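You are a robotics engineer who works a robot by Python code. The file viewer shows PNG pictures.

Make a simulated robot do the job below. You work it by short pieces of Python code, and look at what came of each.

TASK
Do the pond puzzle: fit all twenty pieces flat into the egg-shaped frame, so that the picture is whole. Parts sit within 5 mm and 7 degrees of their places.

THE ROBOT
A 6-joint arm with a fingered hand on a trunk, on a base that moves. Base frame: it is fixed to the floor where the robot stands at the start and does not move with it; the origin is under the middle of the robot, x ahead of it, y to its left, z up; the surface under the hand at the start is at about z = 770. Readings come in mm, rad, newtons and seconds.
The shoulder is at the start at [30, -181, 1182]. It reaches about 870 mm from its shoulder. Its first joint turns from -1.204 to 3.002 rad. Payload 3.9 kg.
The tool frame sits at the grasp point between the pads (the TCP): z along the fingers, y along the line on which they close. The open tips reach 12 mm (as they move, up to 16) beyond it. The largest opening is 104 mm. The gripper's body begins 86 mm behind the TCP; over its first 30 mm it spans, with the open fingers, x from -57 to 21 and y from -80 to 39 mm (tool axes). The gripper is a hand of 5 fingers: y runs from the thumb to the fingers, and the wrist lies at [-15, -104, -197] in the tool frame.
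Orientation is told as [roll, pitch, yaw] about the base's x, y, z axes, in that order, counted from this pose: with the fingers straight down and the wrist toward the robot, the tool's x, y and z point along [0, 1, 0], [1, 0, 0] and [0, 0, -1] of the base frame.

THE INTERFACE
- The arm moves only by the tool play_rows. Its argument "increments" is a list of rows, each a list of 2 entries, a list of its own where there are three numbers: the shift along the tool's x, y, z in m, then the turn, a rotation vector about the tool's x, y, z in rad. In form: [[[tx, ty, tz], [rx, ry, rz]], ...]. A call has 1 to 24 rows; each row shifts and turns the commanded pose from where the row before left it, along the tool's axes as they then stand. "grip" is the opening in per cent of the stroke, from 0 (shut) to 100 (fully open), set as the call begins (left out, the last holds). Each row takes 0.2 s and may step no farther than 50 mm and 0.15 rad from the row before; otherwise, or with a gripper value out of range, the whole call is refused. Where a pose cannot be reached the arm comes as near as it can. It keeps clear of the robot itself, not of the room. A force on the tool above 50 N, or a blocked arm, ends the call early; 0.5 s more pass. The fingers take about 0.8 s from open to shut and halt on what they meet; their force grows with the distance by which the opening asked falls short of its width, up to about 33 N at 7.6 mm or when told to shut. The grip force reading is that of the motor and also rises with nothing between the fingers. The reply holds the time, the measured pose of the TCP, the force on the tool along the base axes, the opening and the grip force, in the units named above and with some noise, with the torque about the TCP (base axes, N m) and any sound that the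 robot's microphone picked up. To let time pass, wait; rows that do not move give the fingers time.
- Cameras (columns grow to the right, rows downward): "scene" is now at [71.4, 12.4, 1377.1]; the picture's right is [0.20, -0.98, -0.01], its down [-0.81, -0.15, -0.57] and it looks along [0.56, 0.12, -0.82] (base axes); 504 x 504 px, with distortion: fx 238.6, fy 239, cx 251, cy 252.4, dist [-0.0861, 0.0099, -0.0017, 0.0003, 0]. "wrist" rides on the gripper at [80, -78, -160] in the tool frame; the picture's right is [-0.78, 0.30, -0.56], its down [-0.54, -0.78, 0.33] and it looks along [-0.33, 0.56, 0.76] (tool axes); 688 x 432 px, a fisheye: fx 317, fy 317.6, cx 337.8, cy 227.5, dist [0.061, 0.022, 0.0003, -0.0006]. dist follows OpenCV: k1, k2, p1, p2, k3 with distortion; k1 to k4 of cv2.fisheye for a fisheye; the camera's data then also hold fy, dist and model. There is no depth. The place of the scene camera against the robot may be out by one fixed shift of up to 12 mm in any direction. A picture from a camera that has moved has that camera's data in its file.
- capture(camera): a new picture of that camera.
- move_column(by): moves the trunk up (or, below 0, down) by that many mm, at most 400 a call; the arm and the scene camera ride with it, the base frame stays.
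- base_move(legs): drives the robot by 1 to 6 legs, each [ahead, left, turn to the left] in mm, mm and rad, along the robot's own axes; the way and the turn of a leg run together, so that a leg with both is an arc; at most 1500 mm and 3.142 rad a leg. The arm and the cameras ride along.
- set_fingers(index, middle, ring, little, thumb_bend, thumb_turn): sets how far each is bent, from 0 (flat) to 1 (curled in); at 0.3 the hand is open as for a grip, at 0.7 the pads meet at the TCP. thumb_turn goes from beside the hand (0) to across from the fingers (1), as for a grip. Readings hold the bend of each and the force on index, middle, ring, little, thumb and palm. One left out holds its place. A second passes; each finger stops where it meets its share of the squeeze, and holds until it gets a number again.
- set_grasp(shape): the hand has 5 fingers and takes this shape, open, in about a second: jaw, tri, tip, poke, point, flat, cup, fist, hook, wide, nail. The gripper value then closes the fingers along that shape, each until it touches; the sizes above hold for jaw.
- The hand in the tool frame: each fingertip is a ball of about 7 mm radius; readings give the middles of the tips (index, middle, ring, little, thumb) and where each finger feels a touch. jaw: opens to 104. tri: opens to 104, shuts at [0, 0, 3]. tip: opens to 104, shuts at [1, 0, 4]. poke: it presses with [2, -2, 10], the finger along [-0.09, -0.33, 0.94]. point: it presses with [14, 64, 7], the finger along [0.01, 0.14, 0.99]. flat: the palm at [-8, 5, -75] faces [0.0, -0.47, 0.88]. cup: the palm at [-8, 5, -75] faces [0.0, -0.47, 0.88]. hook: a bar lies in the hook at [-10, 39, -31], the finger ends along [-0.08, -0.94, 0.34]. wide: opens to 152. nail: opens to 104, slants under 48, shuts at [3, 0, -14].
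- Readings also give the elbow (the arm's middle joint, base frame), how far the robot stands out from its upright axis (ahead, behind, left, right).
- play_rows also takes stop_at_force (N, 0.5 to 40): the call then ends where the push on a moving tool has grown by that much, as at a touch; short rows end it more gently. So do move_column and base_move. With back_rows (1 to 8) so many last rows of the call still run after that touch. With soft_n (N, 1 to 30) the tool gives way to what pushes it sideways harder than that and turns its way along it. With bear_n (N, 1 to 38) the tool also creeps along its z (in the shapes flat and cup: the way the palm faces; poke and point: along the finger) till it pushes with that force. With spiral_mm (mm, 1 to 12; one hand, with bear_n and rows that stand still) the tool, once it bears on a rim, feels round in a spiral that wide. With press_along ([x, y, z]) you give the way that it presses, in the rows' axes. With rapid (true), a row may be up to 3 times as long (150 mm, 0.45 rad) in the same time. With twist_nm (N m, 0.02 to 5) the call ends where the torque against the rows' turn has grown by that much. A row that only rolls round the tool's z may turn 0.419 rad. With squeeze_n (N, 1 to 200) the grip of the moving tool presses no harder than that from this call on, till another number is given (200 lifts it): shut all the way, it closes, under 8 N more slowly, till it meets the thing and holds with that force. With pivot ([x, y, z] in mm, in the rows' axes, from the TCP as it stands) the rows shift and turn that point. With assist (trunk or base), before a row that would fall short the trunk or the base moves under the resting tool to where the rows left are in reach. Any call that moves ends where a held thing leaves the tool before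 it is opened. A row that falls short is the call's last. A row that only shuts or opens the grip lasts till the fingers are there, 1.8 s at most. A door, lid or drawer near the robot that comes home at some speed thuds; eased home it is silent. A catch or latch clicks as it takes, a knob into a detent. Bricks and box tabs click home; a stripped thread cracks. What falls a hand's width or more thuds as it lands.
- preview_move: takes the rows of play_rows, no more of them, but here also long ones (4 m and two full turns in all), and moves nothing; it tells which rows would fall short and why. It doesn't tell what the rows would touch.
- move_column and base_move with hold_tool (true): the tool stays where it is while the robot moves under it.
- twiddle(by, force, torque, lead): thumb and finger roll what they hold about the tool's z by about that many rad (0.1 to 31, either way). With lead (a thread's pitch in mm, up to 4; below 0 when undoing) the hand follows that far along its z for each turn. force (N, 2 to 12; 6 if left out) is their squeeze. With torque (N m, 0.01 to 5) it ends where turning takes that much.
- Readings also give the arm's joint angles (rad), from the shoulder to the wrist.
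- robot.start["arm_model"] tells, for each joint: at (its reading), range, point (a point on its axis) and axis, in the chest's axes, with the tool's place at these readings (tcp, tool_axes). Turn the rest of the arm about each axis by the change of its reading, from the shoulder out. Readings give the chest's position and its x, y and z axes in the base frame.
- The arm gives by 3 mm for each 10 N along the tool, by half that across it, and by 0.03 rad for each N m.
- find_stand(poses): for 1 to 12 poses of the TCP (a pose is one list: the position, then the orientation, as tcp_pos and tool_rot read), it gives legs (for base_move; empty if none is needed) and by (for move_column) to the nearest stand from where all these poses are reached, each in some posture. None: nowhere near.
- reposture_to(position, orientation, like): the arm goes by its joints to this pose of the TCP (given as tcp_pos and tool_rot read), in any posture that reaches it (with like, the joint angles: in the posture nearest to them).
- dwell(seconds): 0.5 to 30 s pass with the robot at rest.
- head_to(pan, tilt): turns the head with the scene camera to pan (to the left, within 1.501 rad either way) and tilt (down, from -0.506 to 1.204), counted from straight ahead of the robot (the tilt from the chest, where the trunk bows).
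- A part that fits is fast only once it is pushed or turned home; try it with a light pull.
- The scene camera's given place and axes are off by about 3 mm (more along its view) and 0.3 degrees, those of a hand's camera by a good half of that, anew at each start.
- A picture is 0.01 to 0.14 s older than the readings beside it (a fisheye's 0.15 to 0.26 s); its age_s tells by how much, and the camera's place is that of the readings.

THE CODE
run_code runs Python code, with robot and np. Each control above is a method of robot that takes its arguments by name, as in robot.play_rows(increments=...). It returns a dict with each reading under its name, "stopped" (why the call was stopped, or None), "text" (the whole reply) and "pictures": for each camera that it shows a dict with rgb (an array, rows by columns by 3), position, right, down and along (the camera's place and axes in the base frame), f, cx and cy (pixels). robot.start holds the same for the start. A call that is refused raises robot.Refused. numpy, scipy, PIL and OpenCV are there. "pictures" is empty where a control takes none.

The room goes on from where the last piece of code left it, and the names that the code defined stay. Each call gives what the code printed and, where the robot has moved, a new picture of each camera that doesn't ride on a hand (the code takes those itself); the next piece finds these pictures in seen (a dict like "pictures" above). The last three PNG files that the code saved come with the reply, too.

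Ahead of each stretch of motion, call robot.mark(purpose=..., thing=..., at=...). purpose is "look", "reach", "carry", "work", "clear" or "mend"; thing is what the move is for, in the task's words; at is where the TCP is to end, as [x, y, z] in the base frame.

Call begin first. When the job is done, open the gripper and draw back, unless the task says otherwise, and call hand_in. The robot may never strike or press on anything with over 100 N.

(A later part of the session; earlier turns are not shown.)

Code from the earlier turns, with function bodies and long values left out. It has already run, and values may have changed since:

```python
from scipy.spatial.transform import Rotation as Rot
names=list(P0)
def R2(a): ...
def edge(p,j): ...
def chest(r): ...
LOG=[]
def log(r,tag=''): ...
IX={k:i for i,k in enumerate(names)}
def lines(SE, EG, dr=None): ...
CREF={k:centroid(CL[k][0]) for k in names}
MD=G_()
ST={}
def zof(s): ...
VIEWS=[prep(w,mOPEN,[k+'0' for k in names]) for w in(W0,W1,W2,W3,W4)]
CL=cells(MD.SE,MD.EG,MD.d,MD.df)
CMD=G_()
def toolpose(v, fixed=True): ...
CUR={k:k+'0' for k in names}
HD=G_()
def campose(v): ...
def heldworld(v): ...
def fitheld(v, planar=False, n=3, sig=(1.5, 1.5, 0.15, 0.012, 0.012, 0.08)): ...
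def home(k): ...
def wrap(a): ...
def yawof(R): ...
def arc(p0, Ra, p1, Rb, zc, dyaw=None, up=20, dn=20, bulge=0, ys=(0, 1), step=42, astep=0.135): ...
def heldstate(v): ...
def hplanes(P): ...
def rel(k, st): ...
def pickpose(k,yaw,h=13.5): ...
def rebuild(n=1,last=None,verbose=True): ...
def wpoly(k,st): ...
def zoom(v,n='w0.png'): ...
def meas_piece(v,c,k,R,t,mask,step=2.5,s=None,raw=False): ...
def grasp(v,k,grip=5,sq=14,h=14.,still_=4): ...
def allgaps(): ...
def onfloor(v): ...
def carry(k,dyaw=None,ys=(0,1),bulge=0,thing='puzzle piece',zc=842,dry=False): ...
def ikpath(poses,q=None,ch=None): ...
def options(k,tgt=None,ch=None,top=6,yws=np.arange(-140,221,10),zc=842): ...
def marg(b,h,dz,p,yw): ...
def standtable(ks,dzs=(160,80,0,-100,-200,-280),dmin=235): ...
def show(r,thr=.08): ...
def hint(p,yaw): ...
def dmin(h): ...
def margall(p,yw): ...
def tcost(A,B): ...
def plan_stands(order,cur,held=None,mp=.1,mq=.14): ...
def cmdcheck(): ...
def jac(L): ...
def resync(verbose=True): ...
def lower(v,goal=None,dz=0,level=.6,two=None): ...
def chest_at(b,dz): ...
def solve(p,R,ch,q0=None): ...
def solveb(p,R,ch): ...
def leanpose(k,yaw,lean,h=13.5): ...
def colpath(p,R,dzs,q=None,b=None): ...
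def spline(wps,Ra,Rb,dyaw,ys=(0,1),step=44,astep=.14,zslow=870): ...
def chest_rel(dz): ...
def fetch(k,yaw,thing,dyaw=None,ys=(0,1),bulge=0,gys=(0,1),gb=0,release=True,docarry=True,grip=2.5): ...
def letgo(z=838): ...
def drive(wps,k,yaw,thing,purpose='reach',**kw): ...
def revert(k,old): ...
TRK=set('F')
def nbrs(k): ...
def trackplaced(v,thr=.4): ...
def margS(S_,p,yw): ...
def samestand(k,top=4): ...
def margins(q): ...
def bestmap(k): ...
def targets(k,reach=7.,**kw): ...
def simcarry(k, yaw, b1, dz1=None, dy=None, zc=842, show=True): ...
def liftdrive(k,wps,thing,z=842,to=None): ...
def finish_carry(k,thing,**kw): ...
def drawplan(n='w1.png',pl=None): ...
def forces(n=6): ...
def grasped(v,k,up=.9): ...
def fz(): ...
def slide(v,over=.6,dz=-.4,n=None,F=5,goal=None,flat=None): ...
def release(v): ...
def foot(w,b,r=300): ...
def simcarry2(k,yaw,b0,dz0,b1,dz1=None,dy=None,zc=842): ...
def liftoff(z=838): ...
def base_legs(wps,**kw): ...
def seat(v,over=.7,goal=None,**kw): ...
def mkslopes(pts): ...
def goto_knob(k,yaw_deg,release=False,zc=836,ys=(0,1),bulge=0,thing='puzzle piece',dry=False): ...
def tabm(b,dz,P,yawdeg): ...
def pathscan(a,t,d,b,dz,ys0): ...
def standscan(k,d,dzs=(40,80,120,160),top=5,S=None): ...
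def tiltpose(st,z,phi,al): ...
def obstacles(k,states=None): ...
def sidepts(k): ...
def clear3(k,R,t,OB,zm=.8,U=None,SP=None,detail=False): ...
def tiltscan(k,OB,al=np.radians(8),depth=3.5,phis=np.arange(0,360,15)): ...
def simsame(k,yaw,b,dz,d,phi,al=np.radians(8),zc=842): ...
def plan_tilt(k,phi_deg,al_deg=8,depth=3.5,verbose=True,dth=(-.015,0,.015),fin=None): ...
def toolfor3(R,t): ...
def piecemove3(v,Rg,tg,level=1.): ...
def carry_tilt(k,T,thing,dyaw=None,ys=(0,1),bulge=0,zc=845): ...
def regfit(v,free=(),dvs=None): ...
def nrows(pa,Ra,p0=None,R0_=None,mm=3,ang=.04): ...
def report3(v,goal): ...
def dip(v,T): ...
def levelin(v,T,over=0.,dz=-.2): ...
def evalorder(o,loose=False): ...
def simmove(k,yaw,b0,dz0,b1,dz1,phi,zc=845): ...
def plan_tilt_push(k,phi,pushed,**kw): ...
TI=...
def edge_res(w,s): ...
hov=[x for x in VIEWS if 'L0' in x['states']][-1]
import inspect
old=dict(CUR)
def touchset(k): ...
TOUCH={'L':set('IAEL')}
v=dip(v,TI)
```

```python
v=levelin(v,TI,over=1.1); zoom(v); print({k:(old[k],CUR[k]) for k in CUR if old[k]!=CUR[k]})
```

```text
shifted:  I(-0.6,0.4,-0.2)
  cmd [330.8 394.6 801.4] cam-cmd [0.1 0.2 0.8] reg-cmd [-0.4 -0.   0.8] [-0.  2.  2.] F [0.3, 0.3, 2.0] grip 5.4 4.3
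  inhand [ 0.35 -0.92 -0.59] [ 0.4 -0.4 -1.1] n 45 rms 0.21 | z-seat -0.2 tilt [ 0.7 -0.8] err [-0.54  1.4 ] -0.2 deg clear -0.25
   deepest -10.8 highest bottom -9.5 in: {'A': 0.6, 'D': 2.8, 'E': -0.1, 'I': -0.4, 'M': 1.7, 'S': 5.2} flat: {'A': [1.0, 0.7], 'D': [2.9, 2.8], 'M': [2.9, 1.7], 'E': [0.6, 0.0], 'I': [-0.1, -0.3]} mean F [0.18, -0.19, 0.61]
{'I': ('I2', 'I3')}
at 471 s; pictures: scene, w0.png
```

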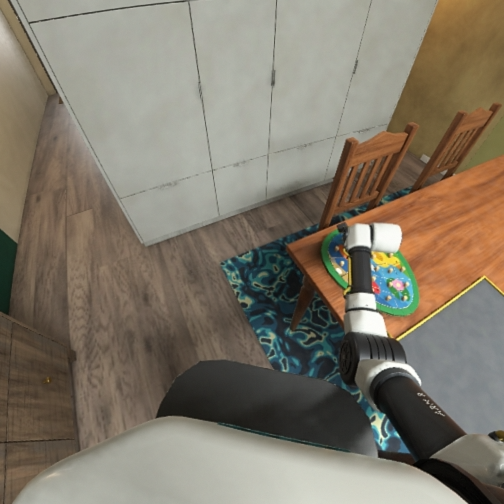

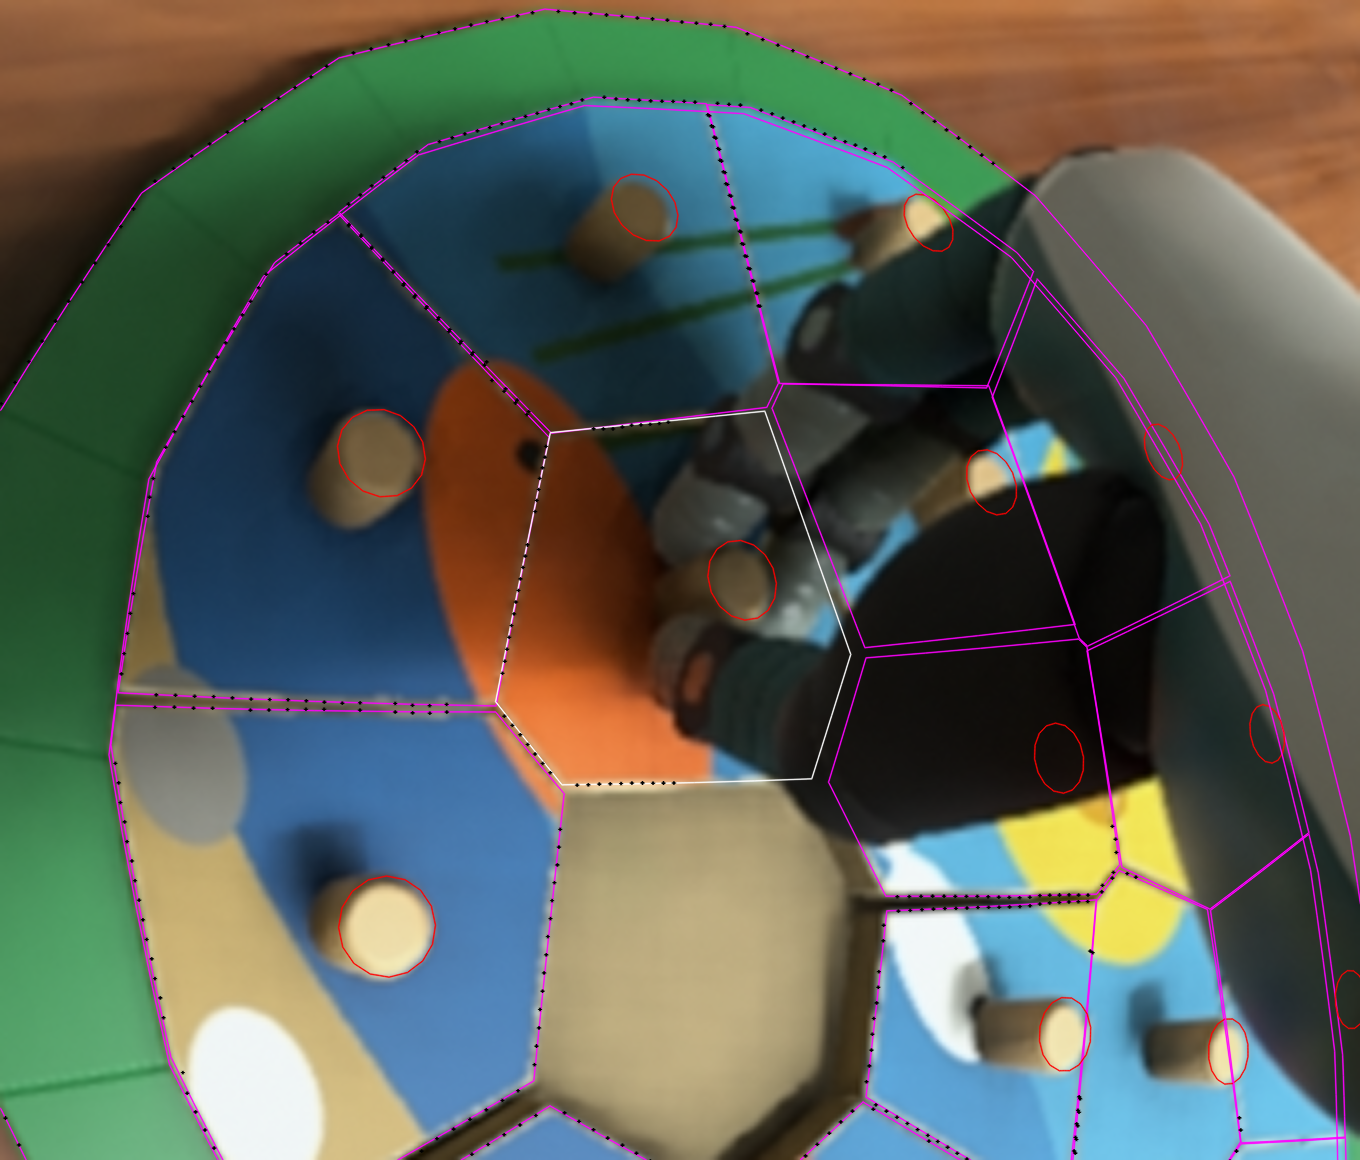

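```python
print(rel('L',heldstate(v)[0]))
w=release(v); zoom(w); print({k:(old[k],CUR[k]) for k in CUR if old[k]!=CUR[k]}); rebuild(1,3); allgaps()
```

```text
[-1.701 -0.359 -0.019]
  release moved L [0. 0.] 0.0 tool axes [0. 0.] gaps {'A': [1.0, 0.7], 'D': [2.9, 2.8], 'M': [2.9, 1.7], 'E': [0.6, 0.0], 'I': [-0.1, -0.3]}
{'I': ('I2', 'I3'), 'L': (None, 'L1')}
  BA n 42860 px 0.13 EG [165.36 118.61   0.2 ]; d [0.28]; df [0.84]; zr [786.76]; wr [21.15]; zt [786.16]; zb [780.39]; zp [789.11]; he [-1.6   1.68 -0.91  2.13 -3.75 -0.42]; fr [360.37 327.37  -1.46]
   A1 [-1.175 -0.478 -0.003] {'O': [4.7, 4.4], 'L': [0.6, 0.7], 'I': [1.0, 1.6], 'e15': [-0.0, -0.0], 'e16': [0.2, 0.1], 'e17': [0.4, 0.3]}
   B3 [1.208 0.474 0.011] {'C': [0.5, 0.2], 'G': [0.3, 0.3], 'J': [0.2, 0.1], 'R': [0.5, 0.6], 'N': [0.1, 0.1], 'K': [0.1, 0.4]}
   C3 [1.061 0.045 0.02 ] {'D': [0.7, 1.0], 'G': [0.1, 0.4], 'B': [0.2, 0.5], 'K': [0.1, 0.4], 'Q': [0.1, 1.0], 'T': [0.3, 0.9]}
   D2 [ 0.306  0.553 -0.016] {'L': [2.4, 2.3], 'G': [2.5, 1.0], 'C': [1.0, 0.6], 'T': [0.7, -0.0], 'M': [3.2, 1.8]}
   E1 [-1.209  0.711 -0.004] {'I': [0.3, 0.8], 'L': [0.5, 1.0], 'M': [1.0, 0.9], 'S': [0.2, 0.2], 'e11': [-0.3, -0.4], 'e12': [-0.2, -0.3], 'e13': [0.0, -0.1]}
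   F2 [2.154 0.412 0.002] {'R': [0.3, 0.1], 'J': [0.7, 0.1], 'O': [0.1, 0.0], 'e19': [0.4, 0.4], 'e20': [0.1, 0.1]}
   G1 [1.457 0.156 0.012] {'B': [0.3, 0.3], 'C': [0.4, 0.1], 'D': [1.0, 2.5], 'J': [0.9, 0.9]}
   I3 [-1.589  0.427 -0.015] {'A': [1.6, 1.0], 'L': [0.1, 0.0], 'E': [0.8, 0.3], 'e13': [0.1, -0.1], 'e14': [0.4, -0.1], 'e15': [0.5, -0.0]}
   J2 [2.041 0.087 0.013] {'B': [0.1, 0.2], 'G': [0.9, 0.9], 'O': [-0.0, 0.2], 'F': [0.1, 0.7]}
   K3 [0.719 0.393 0.001] {'Q': [0.2, 0.2], 'C': [0.4, 0.0], 'B': [0.4, 0.1], 'N': [0.4, 0.1], 'e1': [-0.0, 0.0], 'e2': [0.0, 0.1], 'e3': [0.1, 0.2]}
   L1 [-1.265 -0.428 -0.015] {'A': [0.7, 0.6], 'D': [2.3, 2.4], 'M': [2.9, 1.8], 'E': [1.0, 0.5], 'I': [0.0, 0.1]}
   M1 [-1.369  1.473  0.008] {'E': [0.9, 1.0], 'L': [1.8, 2.9], 'D': [1.9, 3.2], 'P': [-0.2, -0.2], 'S': [-0.5, 0.1]}
   N5 [0.699 0.742 0.008] {'K': [0.1, 0.4], 'B': [0.1, 0.1], 'R': [0.2, 0.2], 'e22': [0.5, 0.6], 'e23': [0.1, 0.3], 'e0': [-0.1, 0.1], 'e1': [-0.1, 0.1]}
   O2 [2.697 0.273 0.004] {'F': [0.0, 0.1], 'J': [0.2, -0.0], 'A': [4.4, 4.7], 'e17': [0.9, 0.9], 'e18': [0.4, 0.6], 'e19': [0.2, 0.2]}
   P5 [0.781 0.5   0.008] {'S': [1.7, 2.1], 'M': [-0.2, -0.2], 'T': [0.8, 1.2], 'e6': [0.0, 0.1], 'e7': [0.3, 0.6], 'e8': [0.8, 1.1]}
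   Q1 [0.927 0.053 0.001] {'T': [0.3, 0.3], 'C': [1.0, 0.1], 'K': [0.2, 0.2], 'e3': [0.3, 0.3], 'e4': [0.4, 0.5], 'e5': [0.6, 0.6]}
   R4 [1.511 0.727 0.007] {'N': [0.2, 0.2], 'B': [0.6, 0.5], 'F': [0.1, 0.3], 'e20': [0.5, 0.6], 'e21': [0.3, 0.5], 'e22': [0.1, 0.2]}
   S1 [-0.881  0.298 -0.003] {'E': [0.2, 0.2], 'M': [0.1, -0.5], 'P': [2.1, 1.7], 'e8': [0.3, 0.3], 'e9': [0.1, 0.0], 'e10': [-0.1, -0.2], 'e11': [-0.1, -0.2]}
   T2 [1.179 0.035 0.001] {'P': [1.2, 0.8], 'D': [0.0, 0.7], 'C': [0.8, 0.3], 'Q': [0.3, 0.3], 'e5': [0.5, 0.5], 'e6': [0.8, 0.8]}
at 472 s; pictures: scene, w0.png
```

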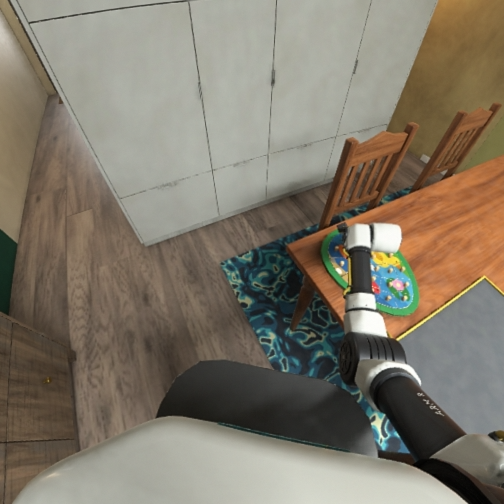

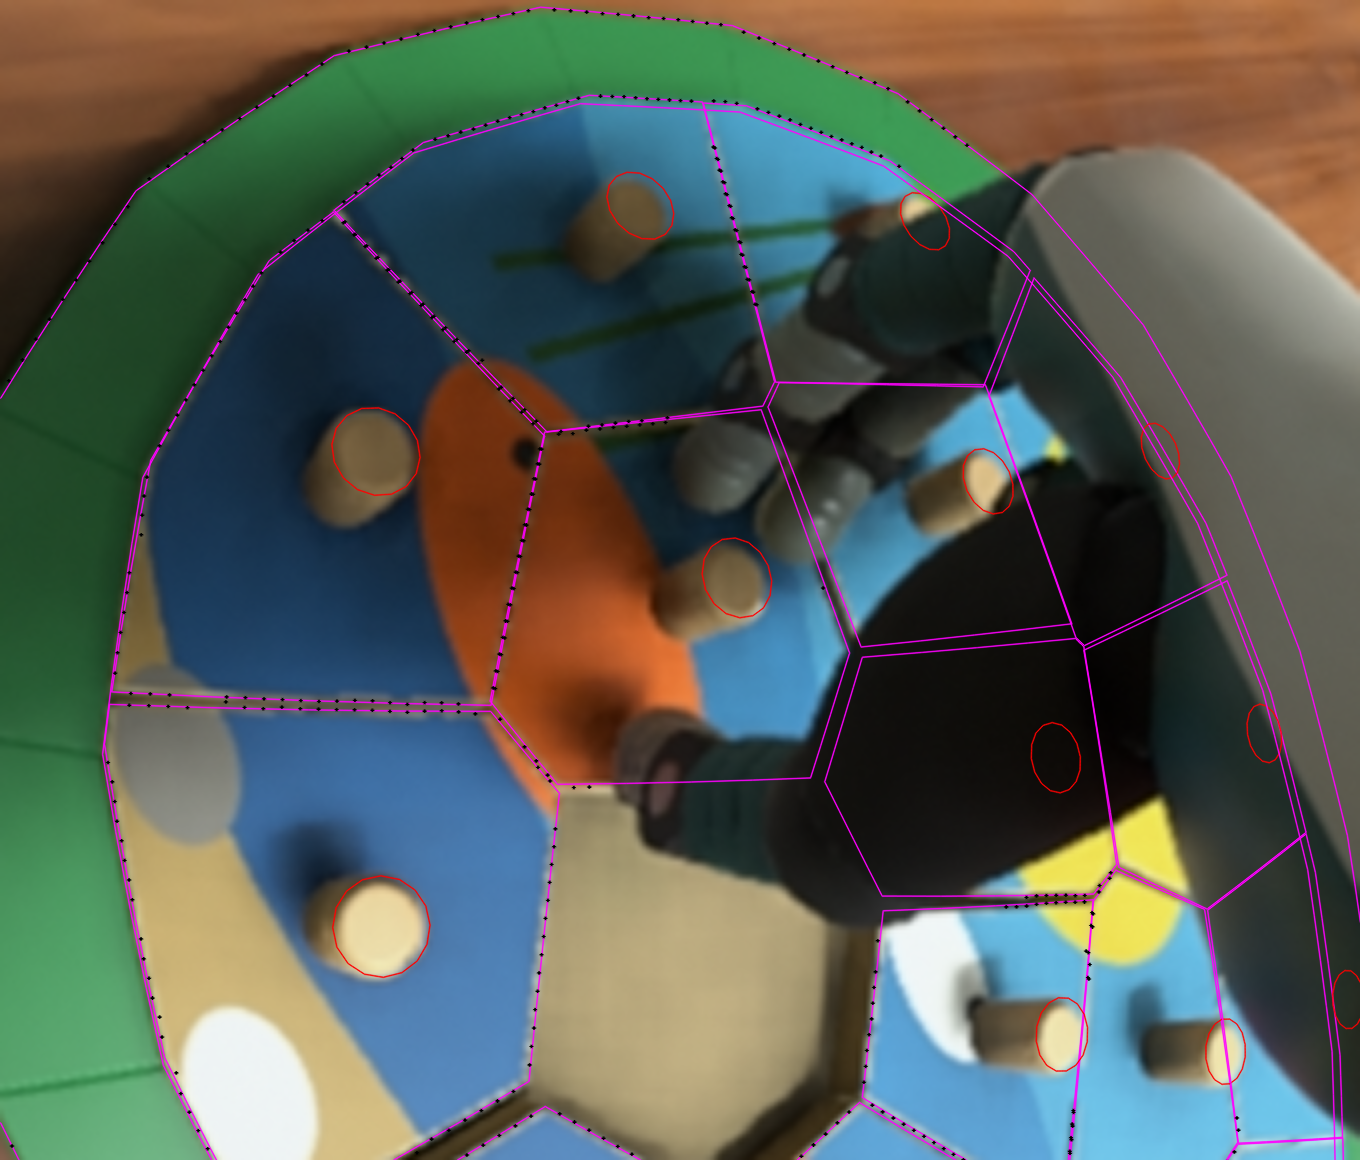

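```python
k='H'; targets(k)
for phi in range(0,360,15): plan_tilt(k,phi)
b=np.array(LOG[-1]['robot x, y, heading']); print(b, ST['H0'], home('H'))
for yaw in (0,10,20,30,45,60,75):
    print(yaw,[simmove('H',yaw,b,80,b,80,phi) for phi in (0,)])
```

```text
plan H final [-0. -0. -0.] (as they lie [-0. -0. -0.] ) drop off [-0.25 -0.25  0.  ] clear 1.3 viol 0.0 last [0.0, 0.0, 1.4] [0.0, 0.0, 2.1]
   final gaps {'A': [1.5, 1.7], 'O': [1.9, 1.7], 'J': [2.8, 2.4], 'G': [1.7, 1.3], 'D': [1.0, 1.3], 'L': [1.3, 1.9]}
  tilt 0 h 10.9 dip [-5.  -0.5  0. ] c1 3.3 flat [ 0.5 -0.5  0. ] front 0.6 rear 1.8 fin [0. 0. 0.]
  tilt 15 h 11.0 dip [-5.5  0.   0. ] c1 3.3 flat [0. 0. 0.] front 1.0 rear 1.5 fin [0. 0. 0.]
  tilt 30 h 11.3 dip [-1.  -0.5  0. ] c1 2.6 flat [0. 0. 0.] front 1.0 rear 1.5 fin [0. 0. 0.]
  tilt 45 h 11.3 dip [0.5  0.25 0.  ] c1 1.4 flat [0. 0. 0.] front 1.0 rear 1.4 fin [0. 0. 0.]
  tilt 60 h 10.9 dip [0.25 0.5  0.  ] c1 1.4 flat [0.   0.25 0.  ] front 1.0 rear 1.4 fin [0. 0. 0.]
  tilt 75 h 10.3 dip [0.   0.75 0.  ] c1 1.3 flat [-0.25 -0.25  0.  ] front 1.3 rear 1.3 fin [0. 0. 0.]
  tilt 90 h 11.0 dip [-1.   -4.5  -0.01] c1 3.1 flat [-0.25  0.   -0.01] front 1.4 rear 1.2 fin [0. 0. 0.]
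  tilt 105 h 11.4 dip [-0.75 -1.75  0.  ] c1 2.2 flat [-0.25 -0.25  0.  ] front 1.4 rear 1.3 fin [0. 0. 0.]
  tilt 120 h 11.5 dip [ 1.   -0.25  0.  ] c1 2.2 flat [-0.25 -0.25  0.  ] front 1.4 rear 1.3 fin [0. 0. 0.]
  tilt 135 h 11.2 dip [ 3.75 -2.25  0.  ] c1 3.3 flat [-0.5  0.   0. ] front 1.1 rear 1.4 fin [0. 0. 0.]
  tilt 150 h 10.6 dip [ 3.5 -2.5  0. ] c1 3.3 flat [-0.5  0.   0. ] front 1.1 rear 1.4 fin [0. 0. 0.]
  tilt 165 h 10.8 dip [-0.5  -0.25  0.  ] c1 2.0 flat [-0.5  0.   0. ] front 1.1 rear 1.4 fin [0. 0. 0.]
  tilt 180 h 11.1 dip [-0.5 -0.5  0. ] c1 2.0 flat [-0.25 -0.25  0.  ] front 1.4 rear 1.3 fin [0. 0. 0.]
  tilt 195 h 11.1 dip [-0.5  -0.75  0.  ] c1 2.0 flat [-0.5  -0.75  0.  ] front 0.9 rear 1.4 fin [0. 0. 0.]
  tilt 210 h 10.8 dip [0.5 0.  0. ] c1 2.6 flat [-0.5  -0.75  0.  ] front 0.9 rear 1.4 fin [0. 0. 0.]
  tilt 225 h 10.7 dip [-0.75 -0.75  0.  ] c1 1.6 flat [-0.5  -0.75  0.  ] front 0.9 rear 1.4 fin [0. 0. 0.]
  tilt 240 h 11.1 dip [-0.5  -0.75  0.  ] c1 1.6 flat [-0.5  -0.75  0.  ] front 0.9 rear 1.4 fin [0. 0. 0.]
  tilt 255 h 11.2 dip [-0.25 -1.    0.  ] c1 1.6 flat [-0.25 -0.25  0.  ] front 1.4 rear 1.3 fin [0. 0. 0.]
  tilt 270 h 11.0 dip [ 0. -1.  0.] c1 1.5 flat [-0.25 -0.25  0.  ] front 1.4 rear 1.3 fin [0. 0. 0.]
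  tilt 285 h 10.7 dip [-2.  3.  0.] c1 2.6 flat [-0.25 -0.25  0.  ] front 1.4 rear 1.3 fin [0. 0. 0.]
  tilt 300 h 10.9 dip [-2.    3.75  0.  ] c1 2.7 flat [-0.25 -0.25  0.  ] front 1.3 rear 1.3 fin [0. 0. 0.]
  tilt 315 h 10.7 dip [ 0.5 -1.   0. ] c1 1.3 flat [-0.25 -0.25  0.  ] front 1.3 rear 1.4 fin [0. 0. 0.]
  tilt 330 h 10.4 dip [ 0.75 -0.75  0.  ] c1 1.2 flat [ 0.75 -0.75  0.  ] front 0.3 rear 1.8 fin [0. 0. 0.]
  tilt 345 h 10.8 dip [-3.   -0.5  -0.01] c1 2.8 flat [ 0.75 -0.5  -0.01] front 0.3 rear 1.7 fin [0. 0. 0.]
[-185.6   -14.7     1.02] [ 603.562 -152.289   -0.648] [317.119 341.238  -1.461]
0 [(0.43, 0.19, (-9.0, [-9.0, -0.27], 0, (0, 1), [1.15, -0.12, -0.13, -0.65, -1.34, 2.21]))]
10 [(0.38, 0.13, (0.14, [0.19, 0.17], 0, (0, 1), [0.81, -0.13, 0.56, -0.7, -1.51, 1.85]))]
20 [(0.35, 0.1, (0.16, [0.24, 0.17], -60, (0, 1), [0.71, -0.13, 0.73, -0.73, -1.46, 1.66]))]
30 [(0.3, 0.11, (0.17, [0.25, 0.17], -120, (0, 1), [0.63, -0.12, 0.87, -0.73, -1.4, 1.47]))]
45 [(-9.0, -1.32)]
60 [(-9.0, -9.0)]
75 [(-9.0, -9.0)]
at 472 s; pictures: none, as the robot has not moved
```

```python
for yaw in (10,15,20,25,30):
    print(yaw,[simmove('H',yaw,b,80,b,80,phi,zc=838) for phi in (0,142)])
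P,ids=CL['H']; n,_=hplanes(wpoly('H',home('H')))
for a,j in enumerate(ids): print(names[j], np.degrees(np.arctan2(n[a,1],n[a,0])).round(0), np.linalg.norm(np.subtract(*edge(P,a))).round(1))
for phi in (132,137,142,147,152): plan_tilt('H',phi)
print(goto_knob('H',20,dry=True))
```

```text
10 [(0.38, 0.18, (0.17, [0.19, 0.17], 0, (0, 1), [0.81, -0.13, 0.56, -0.7, -1.51, 1.85])), (0.38, 0.18, (0.1, [0.11, 0.17], 0, (0, 1), [0.81, -0.13, 0.56, -0.7, -1.51, 1.85]))]
15 [(0.36, 0.16, (0.16, [0.24, 0.17], 0, (0, 1), [0.76, -0.13, 0.65, -0.72, -1.49, 1.76])), (0.36, 0.16, (0.1, [0.1, 0.17], 0, (0, 1), [0.76, -0.13, 0.65, -0.72, -1.49, 1.76]))]
20 [(0.35, 0.15, (0.14, [0.24, 0.17], 0, (0, 1), [0.71, -0.13, 0.73, -0.73, -1.46, 1.66])), (0.35, 0.15, (0.1, [0.1, 0.17], 0, (0, 1), [0.71, -0.13, 0.73, -0.73, -1.46, 1.66]))]
25 [(0.34, 0.14, (0.17, [0.24, 0.17], -60, (0, 1), [0.67, -0.13, 0.8, -0.73, -1.43, 1.57])), (0.34, 0.14, (0.1, [0.1, 0.17], 0, (0, 1), [0.67, -0.13, 0.8, -0.73, -1.43, 1.57]))]
30 [(0.3, 0.15, (0.17, [0.25, 0.17], -60, (0, 1), [0.63, -0.12, 0.87, -0.73, -1.4, 1.47])), (0.3, 0.15, (0.1, [0.11, 0.17], 0, (0, 1), [0.63, -0.12, 0.87, -0.73, -1.4, 1.47]))]
A 154.0 41.6
O -141.0 36.7
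J -78.0 27.5
G -31.0 31.3
D 11.0 22.2
L 75.0 45.6
  tilt 132 h 11.3 dip [ 3.75 -2.25  0.  ] c1 3.3 flat [-0.5  0.   0. ] front 1.1 rear 1.4 fin [0. 0. 0.]
  tilt 137 h 11.1 dip [ 3.75 -2.5   0.  ] c1 3.3 flat [-0.5  0.   0. ] front 1.1 rear 1.4 fin [0. 0. 0.]
  tilt 142 h 10.9 dip [ 3.75 -2.5   0.  ] c1 3.4 flat [-0.5  0.   0. ] front 1.1 rear 1.4 fin [0. 0. 0.]
  tilt 147 h 10.7 dip [ 3.5 -2.5  0. ] c1 3.3 flat [-0.5  0.   0. ] front 1.1 rear 1.4 fin [0. 0. 0.]
  tilt 152 h 10.5 dip [ 3.75 -2.75  0.  ] c1 3.4 flat [-0.5  0.   0. ] front 1.1 rear 1.4 fin [0. 0. 0.]
  reach (0, 1) 100 rows 20 margin -0.05 model
None
at 472 s; pictures: none, as the robot has not moved
```

```python
print([j['range'] for j in robot.start['arm_model']['joints']] if 'joints' in robot.start['arm_model'] else robot.start['arm_model'])
for yaw in (5,10,15,20,25):
    print(yaw); goto_knob('H',yaw,dry=True)
p,R=pickpose('H',np.radians(15),42.); path=arc(CMD.p,CMD.R,p,R,836,dyaw=wrap(np.radians(15)-yawof(CMD.R)),up=24,dn=0,ys=(0,1),bulge=0,step=44,astep=.14); Q,mg=ikpath(path)
for (pp,RR),q,m in zip(path,Q,mg): print(pp.round(0),q.round(2),round(m,2))
```

```text
{'at': [0.63163, 0.46862, 0.0, 2.11185, -2.62829, 1.99264, -2.8976], 'range': [[-1.15192, 2.96706], [-0.40143, 2.56563], [0.0, 0.0], [0.03491, 2.51327], [-2.86234, 2.86234], [-2.00713, 2.00713], [-3.00197, 3.00197]], 'point': [[69.4, -108.5, -2.9], [69.4, -178.2, -2.7], [119.9, -223.2, -75.3], [262.3, -328.3, -227.8], [330.8, -317.1, -153.8], [409.7, -209.0, 14.7], [443.7, -209.3, -28.6]], 'axis': [[-0.0001, -1.0, 0.0026], [-0.8214, -0.0014, -0.5704], [0.0, 0.0, 0.0], [-0.2578, -0.8911, 0.3734], [0.442, 0.2349, 0.8657], [-0.1974, 0.9669, -0.1616], [0.6173, -0.0055, -0.7867]], 'slides': [False, False, False, False, False, False, False],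 'tcp': [517.9, -195.7, -180.7], 'tool_axes': [[-0.0075, 0.9999, -0.0128], [0.9998, 0.0077, 0.0195], [0.0196, -0.0127, -0.9997]]}
5
  reach (0, 1) 100 rows 20 margin 0.02 
10
  reach (0, 1) 100 rows 20 margin -0.01 
15
  reach (0, 1) 100 rows 20 margin -0.03 
20
  reach (0, 1) 100 rows 20 margin -0.05 model
25
  reach (0, 1) 100 rows 20 margin -0.06 model
[331. 395. 810.] [ 0.56 -0.02  1.16 -0.12 -1.05  0.21] 0.38
[331. 395. 819.] [ 0.56 -0.02  1.19 -0.12 -1.08  0.21] 0.38
[332. 392. 827.] [ 0.56 -0.02  1.22 -0.12 -1.11  0.21] 0.38
[340. 376. 835.] [ 0.53  0.01  1.29 -0.1  -1.15  0.21] 0.41
[356. 344. 836.] [ 0.48  0.07  1.38 -0.05 -1.19  0.23] 0.48
[374. 307. 836.] [ 0.41  0.16  1.46  0.01 -1.21  0.26] 0.56
[393. 269. 836.] [ 0.35  0.25  1.53  0.07 -1.22  0.31] 0.65
[412. 230. 836.] [ 0.28  0.36  1.58  0.15 -1.22  0.37] 0.76
[431. 192. 836.] [ 0.2   0.48  1.62  0.23 -1.2   0.44] 0.81
[450. 153. 836.] [ 0.12  0.6   1.65  0.31 -1.15  0.52] 0.86
[469. 115. 836.] [ 0.03  0.73  1.65  0.39 -1.08  0.61] 0.81
[489.  76. 836.] [-0.07  0.86  1.64  0.46 -0.99  0.7 ] 0.61
[508.  37. 836.] [-0.18  0.99  1.62  0.54 -0.88  0.8 ] 0.42
[527.  -1. 836.] [-0.3   1.12  1.57  0.6  -0.75  0.89] 0.23
[546. -39. 836.] [-0.44  1.24  1.51  0.66 -0.61  0.99] 0.05
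[564. -77. 836.] [-0.56  1.33  1.43  0.72 -0.48  1.07] -0.1
[ 582. -112.  836.] [-0.63  1.38  1.35  0.82 -0.39  1.05] -0.16
[ 595. -139.  834.] [-0.58  1.35  1.27  0.94 -0.39  0.89] -0.12
[ 602. -153.  828.] [-0.48  1.29  1.2   1.   -0.43  0.74] -0.03
at 472 s; pictures: scene
```

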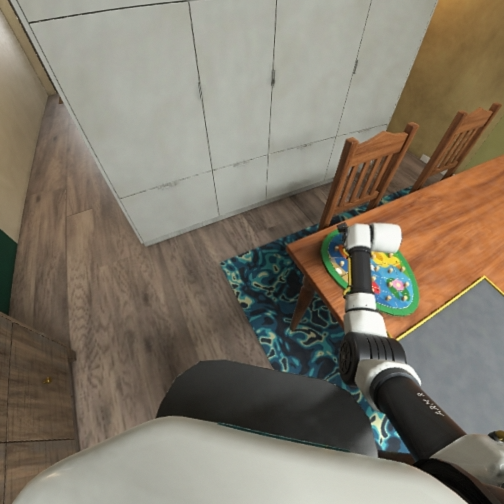

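```python
print(chest(LOG[-1])); print(chest_at(b,80))
for yaw in (0,10,20):
  for z in (800,828,840):
    p,R=pickpose('H',np.radians(yaw)); p[2]=z
    for ch in (chest(LOG[-1]),chest_at(b,80)):
        q,m,el=solve(p,R,ch,np.array([-.48,1.29,1.2,1.,-.43,.74])); print(yaw,z,q.round(2),round(m,2),el.round(0),end=' | ')
    print()
```

```text
(array([-201.7,  -37.4, 1263. ]), array([[ 0.522, -0.853,  0.014],
       [ 0.853,  0.522,  0.02 ],
       [-0.024,  0.002,  1.   ]]))
(array([-223.188,  -33.862, 1266.25 ]), array([[ 0.523, -0.852, -0.009],
       [ 0.852,  0.523,  0.023],
       [-0.015, -0.02 ,  1.   ]]))
0 800 [-0.25  1.09  1.13  0.66 -0.65  0.98] 0.26 [ 217. -260. 1106.] | 0 800 [-0.02  0.99  0.94  0.68 -0.67  0.73] 0.42 [ 202. -220. 1090.] | 
0 828 [-0.41  1.23  1.24  0.72 -0.62  1.13] 0.06 [ 229. -276. 1148.] | 0 828 [-0.14  1.08  1.06  0.73 -0.69  0.83] 0.29 [ 205. -243. 1115.] | 
0 840 [-0.53  1.32  1.27  0.75 -0.57  1.24] -0.08 [ 237. -279. 1175.] | 0 840 [-0.19  1.12  1.1   0.76 -0.7   0.88] 0.22 [ 208. -252. 1128.] | 
10 800 [-0.28  1.13  1.12  0.84 -0.54  0.72] 0.21 [ 221. -265. 1116.] | 10 800 [-0.03  1.02  0.92  0.89 -0.6   0.42] 0.38 [ 205. -224. 1099.] | 
10 828 [-0.47  1.28  1.22  0.88 -0.48  0.91] -0.01 [ 233. -279. 1161.] | 10 828 [-0.16  1.11  1.04  0.93 -0.61  0.55] 0.24 [ 209. -247. 1125.] | 
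10 840 [-0.62  1.38  1.25  0.89 -0.4   1.06] -0.16 [ 243. -278. 1192.] | 10 840 [-0.22  1.16  1.08  0.95 -0.6   0.61] 0.17 [ 211. -255. 1138.] | 
20 800 [-0.27  1.16  1.08  1.11 -0.49  0.34] 0.17 [ 226. -264. 1124.] | 20 800 [ 0.01  1.04  0.85  1.16 -0.59  0.02] 0.34 [ 213. -220. 1106.] | 
20 828 [-0.47  1.3   1.18  1.16 -0.4   0.52] -0.05 [ 237. -277. 1169.] | 20 828 [-0.13  1.13  0.98  1.19 -0.58  0.17] 0.2 [ 214. -244. 1131.] | 
20 840 [-0.63  1.41  1.22  1.19 -0.31  0.65] -0.21 [ 247. -275. 1199.] | 20 840 [-0.2   1.18  1.03  1.21 -0.56  0.23] 0.13 [ 216. -253. 1145.] |
at 472 s; pictures: none, as the robot has not moved
```

```python
chR=chest(LOG[-1]); _ca=chest_at
def chest_at(b_,dz):
    Rz=Rot.from_rotvec([0,0,b_[2]-b[2]]).as_matrix(); d=_ca(b,dz)[0]-_ca(b,80)[0]
    return Rz@(chR[0]+d-np.r_[b[:2],0])+np.r_[b_[:2],0],Rz@chR[1]
print([ _ca(b,dz)[0].round(0) for dz in (40,80,110,140)])
for dz in (80,100,120):
  for yaw in (0,5,10,20):
    print(dz,yaw,[simmove('H',yaw,b,dz,b,dz,phi,zc=828) for phi in (145,)], simmove('H',yaw,b,dz,b,dz,5,zc=828)[2:3])
```

```text
[array([-219.,  -28., 1226.]), array([-223.,  -34., 1266.]), array([-225.,  -37., 1296.]), array([-228.,  -41., 1326.])]
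80 0 [(0.27, 0.06, (0.05, [0.05, 0.13], 0, (0, 1), [0.88, -0.14, 0.46, -0.69, -1.6, 2.03]))] ((0.08, [0.08, 0.13], 0, (0, 1), [0.88, -0.14, 0.46, -0.69, -1.6, 2.03]),)
80 5 [(0.24, 0.02, (0.03, [0.06, 0.12], 0, (0, 1), [0.82, -0.15, 0.57, -0.72, -1.59, 1.93]))] ((0.12, [0.18, 0.12], -60, (0, 1), [0.82, -0.15, 0.57, -0.72, -1.59, 1.93]),)
80 10 [(0.21, -0.01)] ()
80 20 [(0.17, -0.05)] ()
100 0 [(0.39, 0.23, (-9.0, [-9.0, -0.03], 0, (0, 1), [0.97, -0.14, 0.21, -0.68, -1.48, 2.13]))] ((-9.0, [-9.0, -0.24], 0, (0, 1), [1.12, -0.14, -0.09, -0.67, -1.36, 2.23]),)
100 5 [(0.36, 0.2, (-0.01, [-0.01, 0.11], 0, (0, 1), [0.87, -0.14, 0.41, -0.71, -1.51, 2.0]))] ((0.05, [0.05, 0.11], 0, (0, 1), [0.87, -0.14, 0.41, -0.71, -1.51, 2.0]),)
100 10 [(0.34, 0.17, (0.06, [0.07, 0.13], 0, (0, 1), [0.81, -0.15, 0.53, -0.74, -1.5, 1.9]))] ((0.13, [0.16, 0.13], 0, (0, 1), [0.81, -0.15, 0.53, -0.74, -1.5, 1.9]),)
100 20 [(0.3, 0.13, (0.06, [0.06, 0.13], 0, (0, 1), [0.7, -0.15, 0.71, -0.77, -1.45, 1.7]))] ((0.13, [0.19, 0.13], 0, (0, 1), [0.7, -0.15, 0.71, -0.77, -1.45, 1.7]),)
120 0 [(0.48, 0.36, (-9.0, [-9.0, -9.0], 0, (0, 1), [0.84, -0.14, 0.44, -0.68, -1.55, 2.07]))] ((-9.0, [-9.0, -9.0], 0, (0, 1), [1.01, -0.13, 0.09, -0.67, -1.41, 2.19]),)
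120 5 [(0.47, 0.33, (-9.0, [-9.0, -9.0], 0, (0, 1), [1.1, -0.13, -0.12, -0.71, -1.27, 2.2]))] ((-9.0, [-9.0, -9.0], 0, (0, 1), [1.1, -0.13, -0.12, -0.71, -1.27, 2.2]),)
120 10 [(0.44, 0.31, (-9.0, [-9.0, 0.06], 0, (0, 1), [0.87, -0.14, 0.33, -0.74, -1.4, 1.98]))] ((-0.01, [-0.01, 0.06], 0, (0, 1), [0.87, -0.14, 0.33, -0.74, -1.4, 1.98]),)
120 20 [(0.4, 0.26, (0.07, [0.08, 0.14], 0, (0, 1), [0.74, -0.14, 0.58, -0.77, -1.38, 1.76]))] ((0.14, [0.2, 0.14], 0, (0, 1), [0.74, -0.14, 0.58, -0.77, -1.38, 1.76]),)
at 472 s; pictures: none, as the robot has not moved
```

```python
import types
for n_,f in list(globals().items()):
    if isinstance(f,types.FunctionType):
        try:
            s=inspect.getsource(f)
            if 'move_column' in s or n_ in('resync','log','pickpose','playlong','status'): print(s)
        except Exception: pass
for yaw in (20,25,30,35):
    print(yaw,[simmove('H',yaw,b,120,b,120,phi,zc=836) for phi in (145,5)])
```

```text
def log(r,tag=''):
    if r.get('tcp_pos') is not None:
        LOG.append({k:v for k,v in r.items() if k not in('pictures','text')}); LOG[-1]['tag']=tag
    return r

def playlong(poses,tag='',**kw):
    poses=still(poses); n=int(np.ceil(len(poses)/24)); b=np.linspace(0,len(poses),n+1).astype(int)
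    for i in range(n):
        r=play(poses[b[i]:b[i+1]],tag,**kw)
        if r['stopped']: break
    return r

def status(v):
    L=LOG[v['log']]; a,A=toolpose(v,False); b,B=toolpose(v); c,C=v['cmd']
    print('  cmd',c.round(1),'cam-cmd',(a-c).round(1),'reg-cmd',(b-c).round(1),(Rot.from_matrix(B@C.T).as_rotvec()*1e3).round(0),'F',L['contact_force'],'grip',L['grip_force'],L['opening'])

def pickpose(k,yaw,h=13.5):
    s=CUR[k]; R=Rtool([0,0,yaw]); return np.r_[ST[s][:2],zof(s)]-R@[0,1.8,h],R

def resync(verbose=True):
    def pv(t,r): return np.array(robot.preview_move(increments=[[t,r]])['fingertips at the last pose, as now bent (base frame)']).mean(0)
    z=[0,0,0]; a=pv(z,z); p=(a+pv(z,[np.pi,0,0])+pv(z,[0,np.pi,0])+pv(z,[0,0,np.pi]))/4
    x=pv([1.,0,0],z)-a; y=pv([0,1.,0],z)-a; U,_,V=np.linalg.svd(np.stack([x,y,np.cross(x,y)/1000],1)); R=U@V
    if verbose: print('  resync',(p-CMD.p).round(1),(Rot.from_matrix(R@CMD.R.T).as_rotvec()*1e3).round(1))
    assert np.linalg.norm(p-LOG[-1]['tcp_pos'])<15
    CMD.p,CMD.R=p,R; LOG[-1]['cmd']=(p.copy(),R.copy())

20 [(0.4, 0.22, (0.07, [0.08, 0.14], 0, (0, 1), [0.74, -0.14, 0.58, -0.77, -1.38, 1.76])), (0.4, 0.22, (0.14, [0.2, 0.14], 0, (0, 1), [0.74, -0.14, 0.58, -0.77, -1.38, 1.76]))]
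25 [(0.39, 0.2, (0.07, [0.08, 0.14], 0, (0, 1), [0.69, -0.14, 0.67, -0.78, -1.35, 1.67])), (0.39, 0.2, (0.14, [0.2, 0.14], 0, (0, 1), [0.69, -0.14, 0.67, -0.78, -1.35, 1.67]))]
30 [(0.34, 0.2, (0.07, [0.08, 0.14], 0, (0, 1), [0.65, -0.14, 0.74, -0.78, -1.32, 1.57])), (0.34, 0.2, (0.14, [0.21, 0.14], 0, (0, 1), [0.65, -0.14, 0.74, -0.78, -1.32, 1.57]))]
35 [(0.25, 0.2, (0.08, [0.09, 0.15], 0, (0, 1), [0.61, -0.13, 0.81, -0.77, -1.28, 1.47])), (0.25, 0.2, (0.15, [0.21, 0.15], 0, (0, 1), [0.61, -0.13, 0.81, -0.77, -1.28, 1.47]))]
at 472 s; pictures: none, as the robot has not moved
```

```python
th='the last puzzle piece (fish tail)'
r=log(robot.move_column(by=40),'col'); print(r['stopped'],r['tcp_pos'],r['contact_force'],r['joint angles']); resync()
if not r['stopped'] and CMD.p[2]>835:
    TRK.clear()
    w=fetch('H',25,th,docarry=False,release=False)
    if w is not None and not w['m']: VIEWS.pop()
```

```text
None [331.4, 395.1, 840.2] [-0.9, 0.7, -0.4] [0.564, -0.023, 0.0, 1.091, -0.127, -1.007, 0.225]
  resync [ 0.2 -0.2 39.8] [1.  0.6 0.1]
  reach (0, 1) 0 rows 16 margin 0.21 
  cmd [ 601.9 -153.   828.2] cam-cmd [-0.8  0.1  1.4] reg-cmd [ 0.4 -0.7  1.1] [-2. -1.  3.] F [0.4, 1.1, -0.4] grip 0.0 32.0
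  knob [ 0.9  1.8 43. ]
  grip 9.8 6.3 [4.1, 5.1, 0.1, 0.0, 7.1, 0.0] [-0.8, 0.8, 0.5] 481.2
  grasp turned it 2.2 deg; sd [0.137 0.383 0.006] n 22 rms 0.08 in tool [-0.3  1.9 14.7]
at 481 s; pictures: scene, w1.png
```

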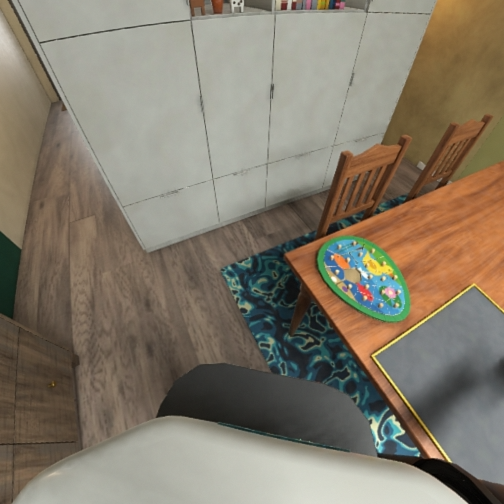

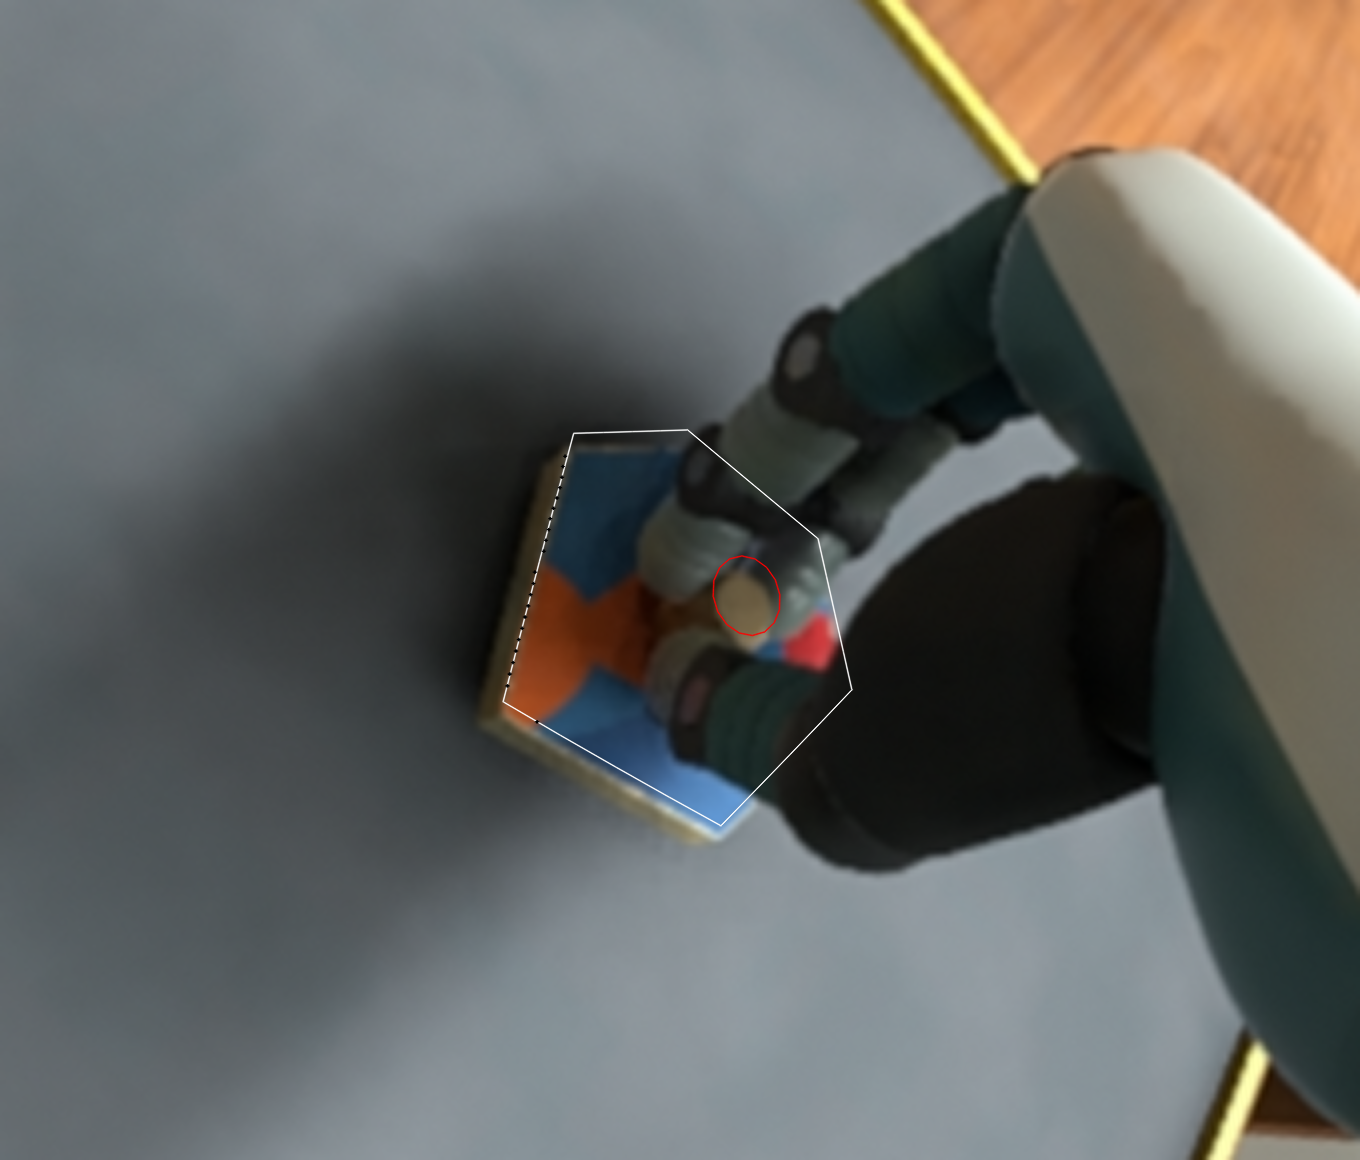

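```python
R,t=heldworld(w); st,z,n_=heldstate(w); p,Rc=campose(w); Rt=toolpose(w)[1]
keep=(HD.R0,HD.t0,HD.R,HD.t)
for d in ([0,-2,0],[0,-3,0],[1,-2.5,0]):
    t2=t+Rt@np.array(d,float); t2[2]=t[2]; HD.R=HD.R0=Rc@R; HD.t=HD.t0=Rc@(t2-p)
    fitheld(w,True,4); R3,t3=heldworld(w); print(d,HD.n,round(HD.rms,2),(Rt.T@(t3-toolpose(w)[0])).round(2),np.degrees(heldstate(w)[0][2]-st[2]).round(2),np.unique(w['hm']['li'],return_counts=True))
zoom(w)
```

```text
[0, -2, 0] 54 0.1 [-0.4  -0.52 13.85] -0.21 (array([ 0,  3, 11, 14]), array([21,  8, 22,  3]))
[0, -3, 0] 54 0.1 [-0.4  -0.52 13.85] -0.21 (array([ 0,  3, 11, 14]), array([21,  8, 22,  3]))
[1, -2.5, 0] 54 0.1 [-0.4  -0.52 13.85] -0.21 (array([ 0,  3, 11, 14]), array([21,  8, 22,  3]))
at 481 s; pictures: w0.png
```

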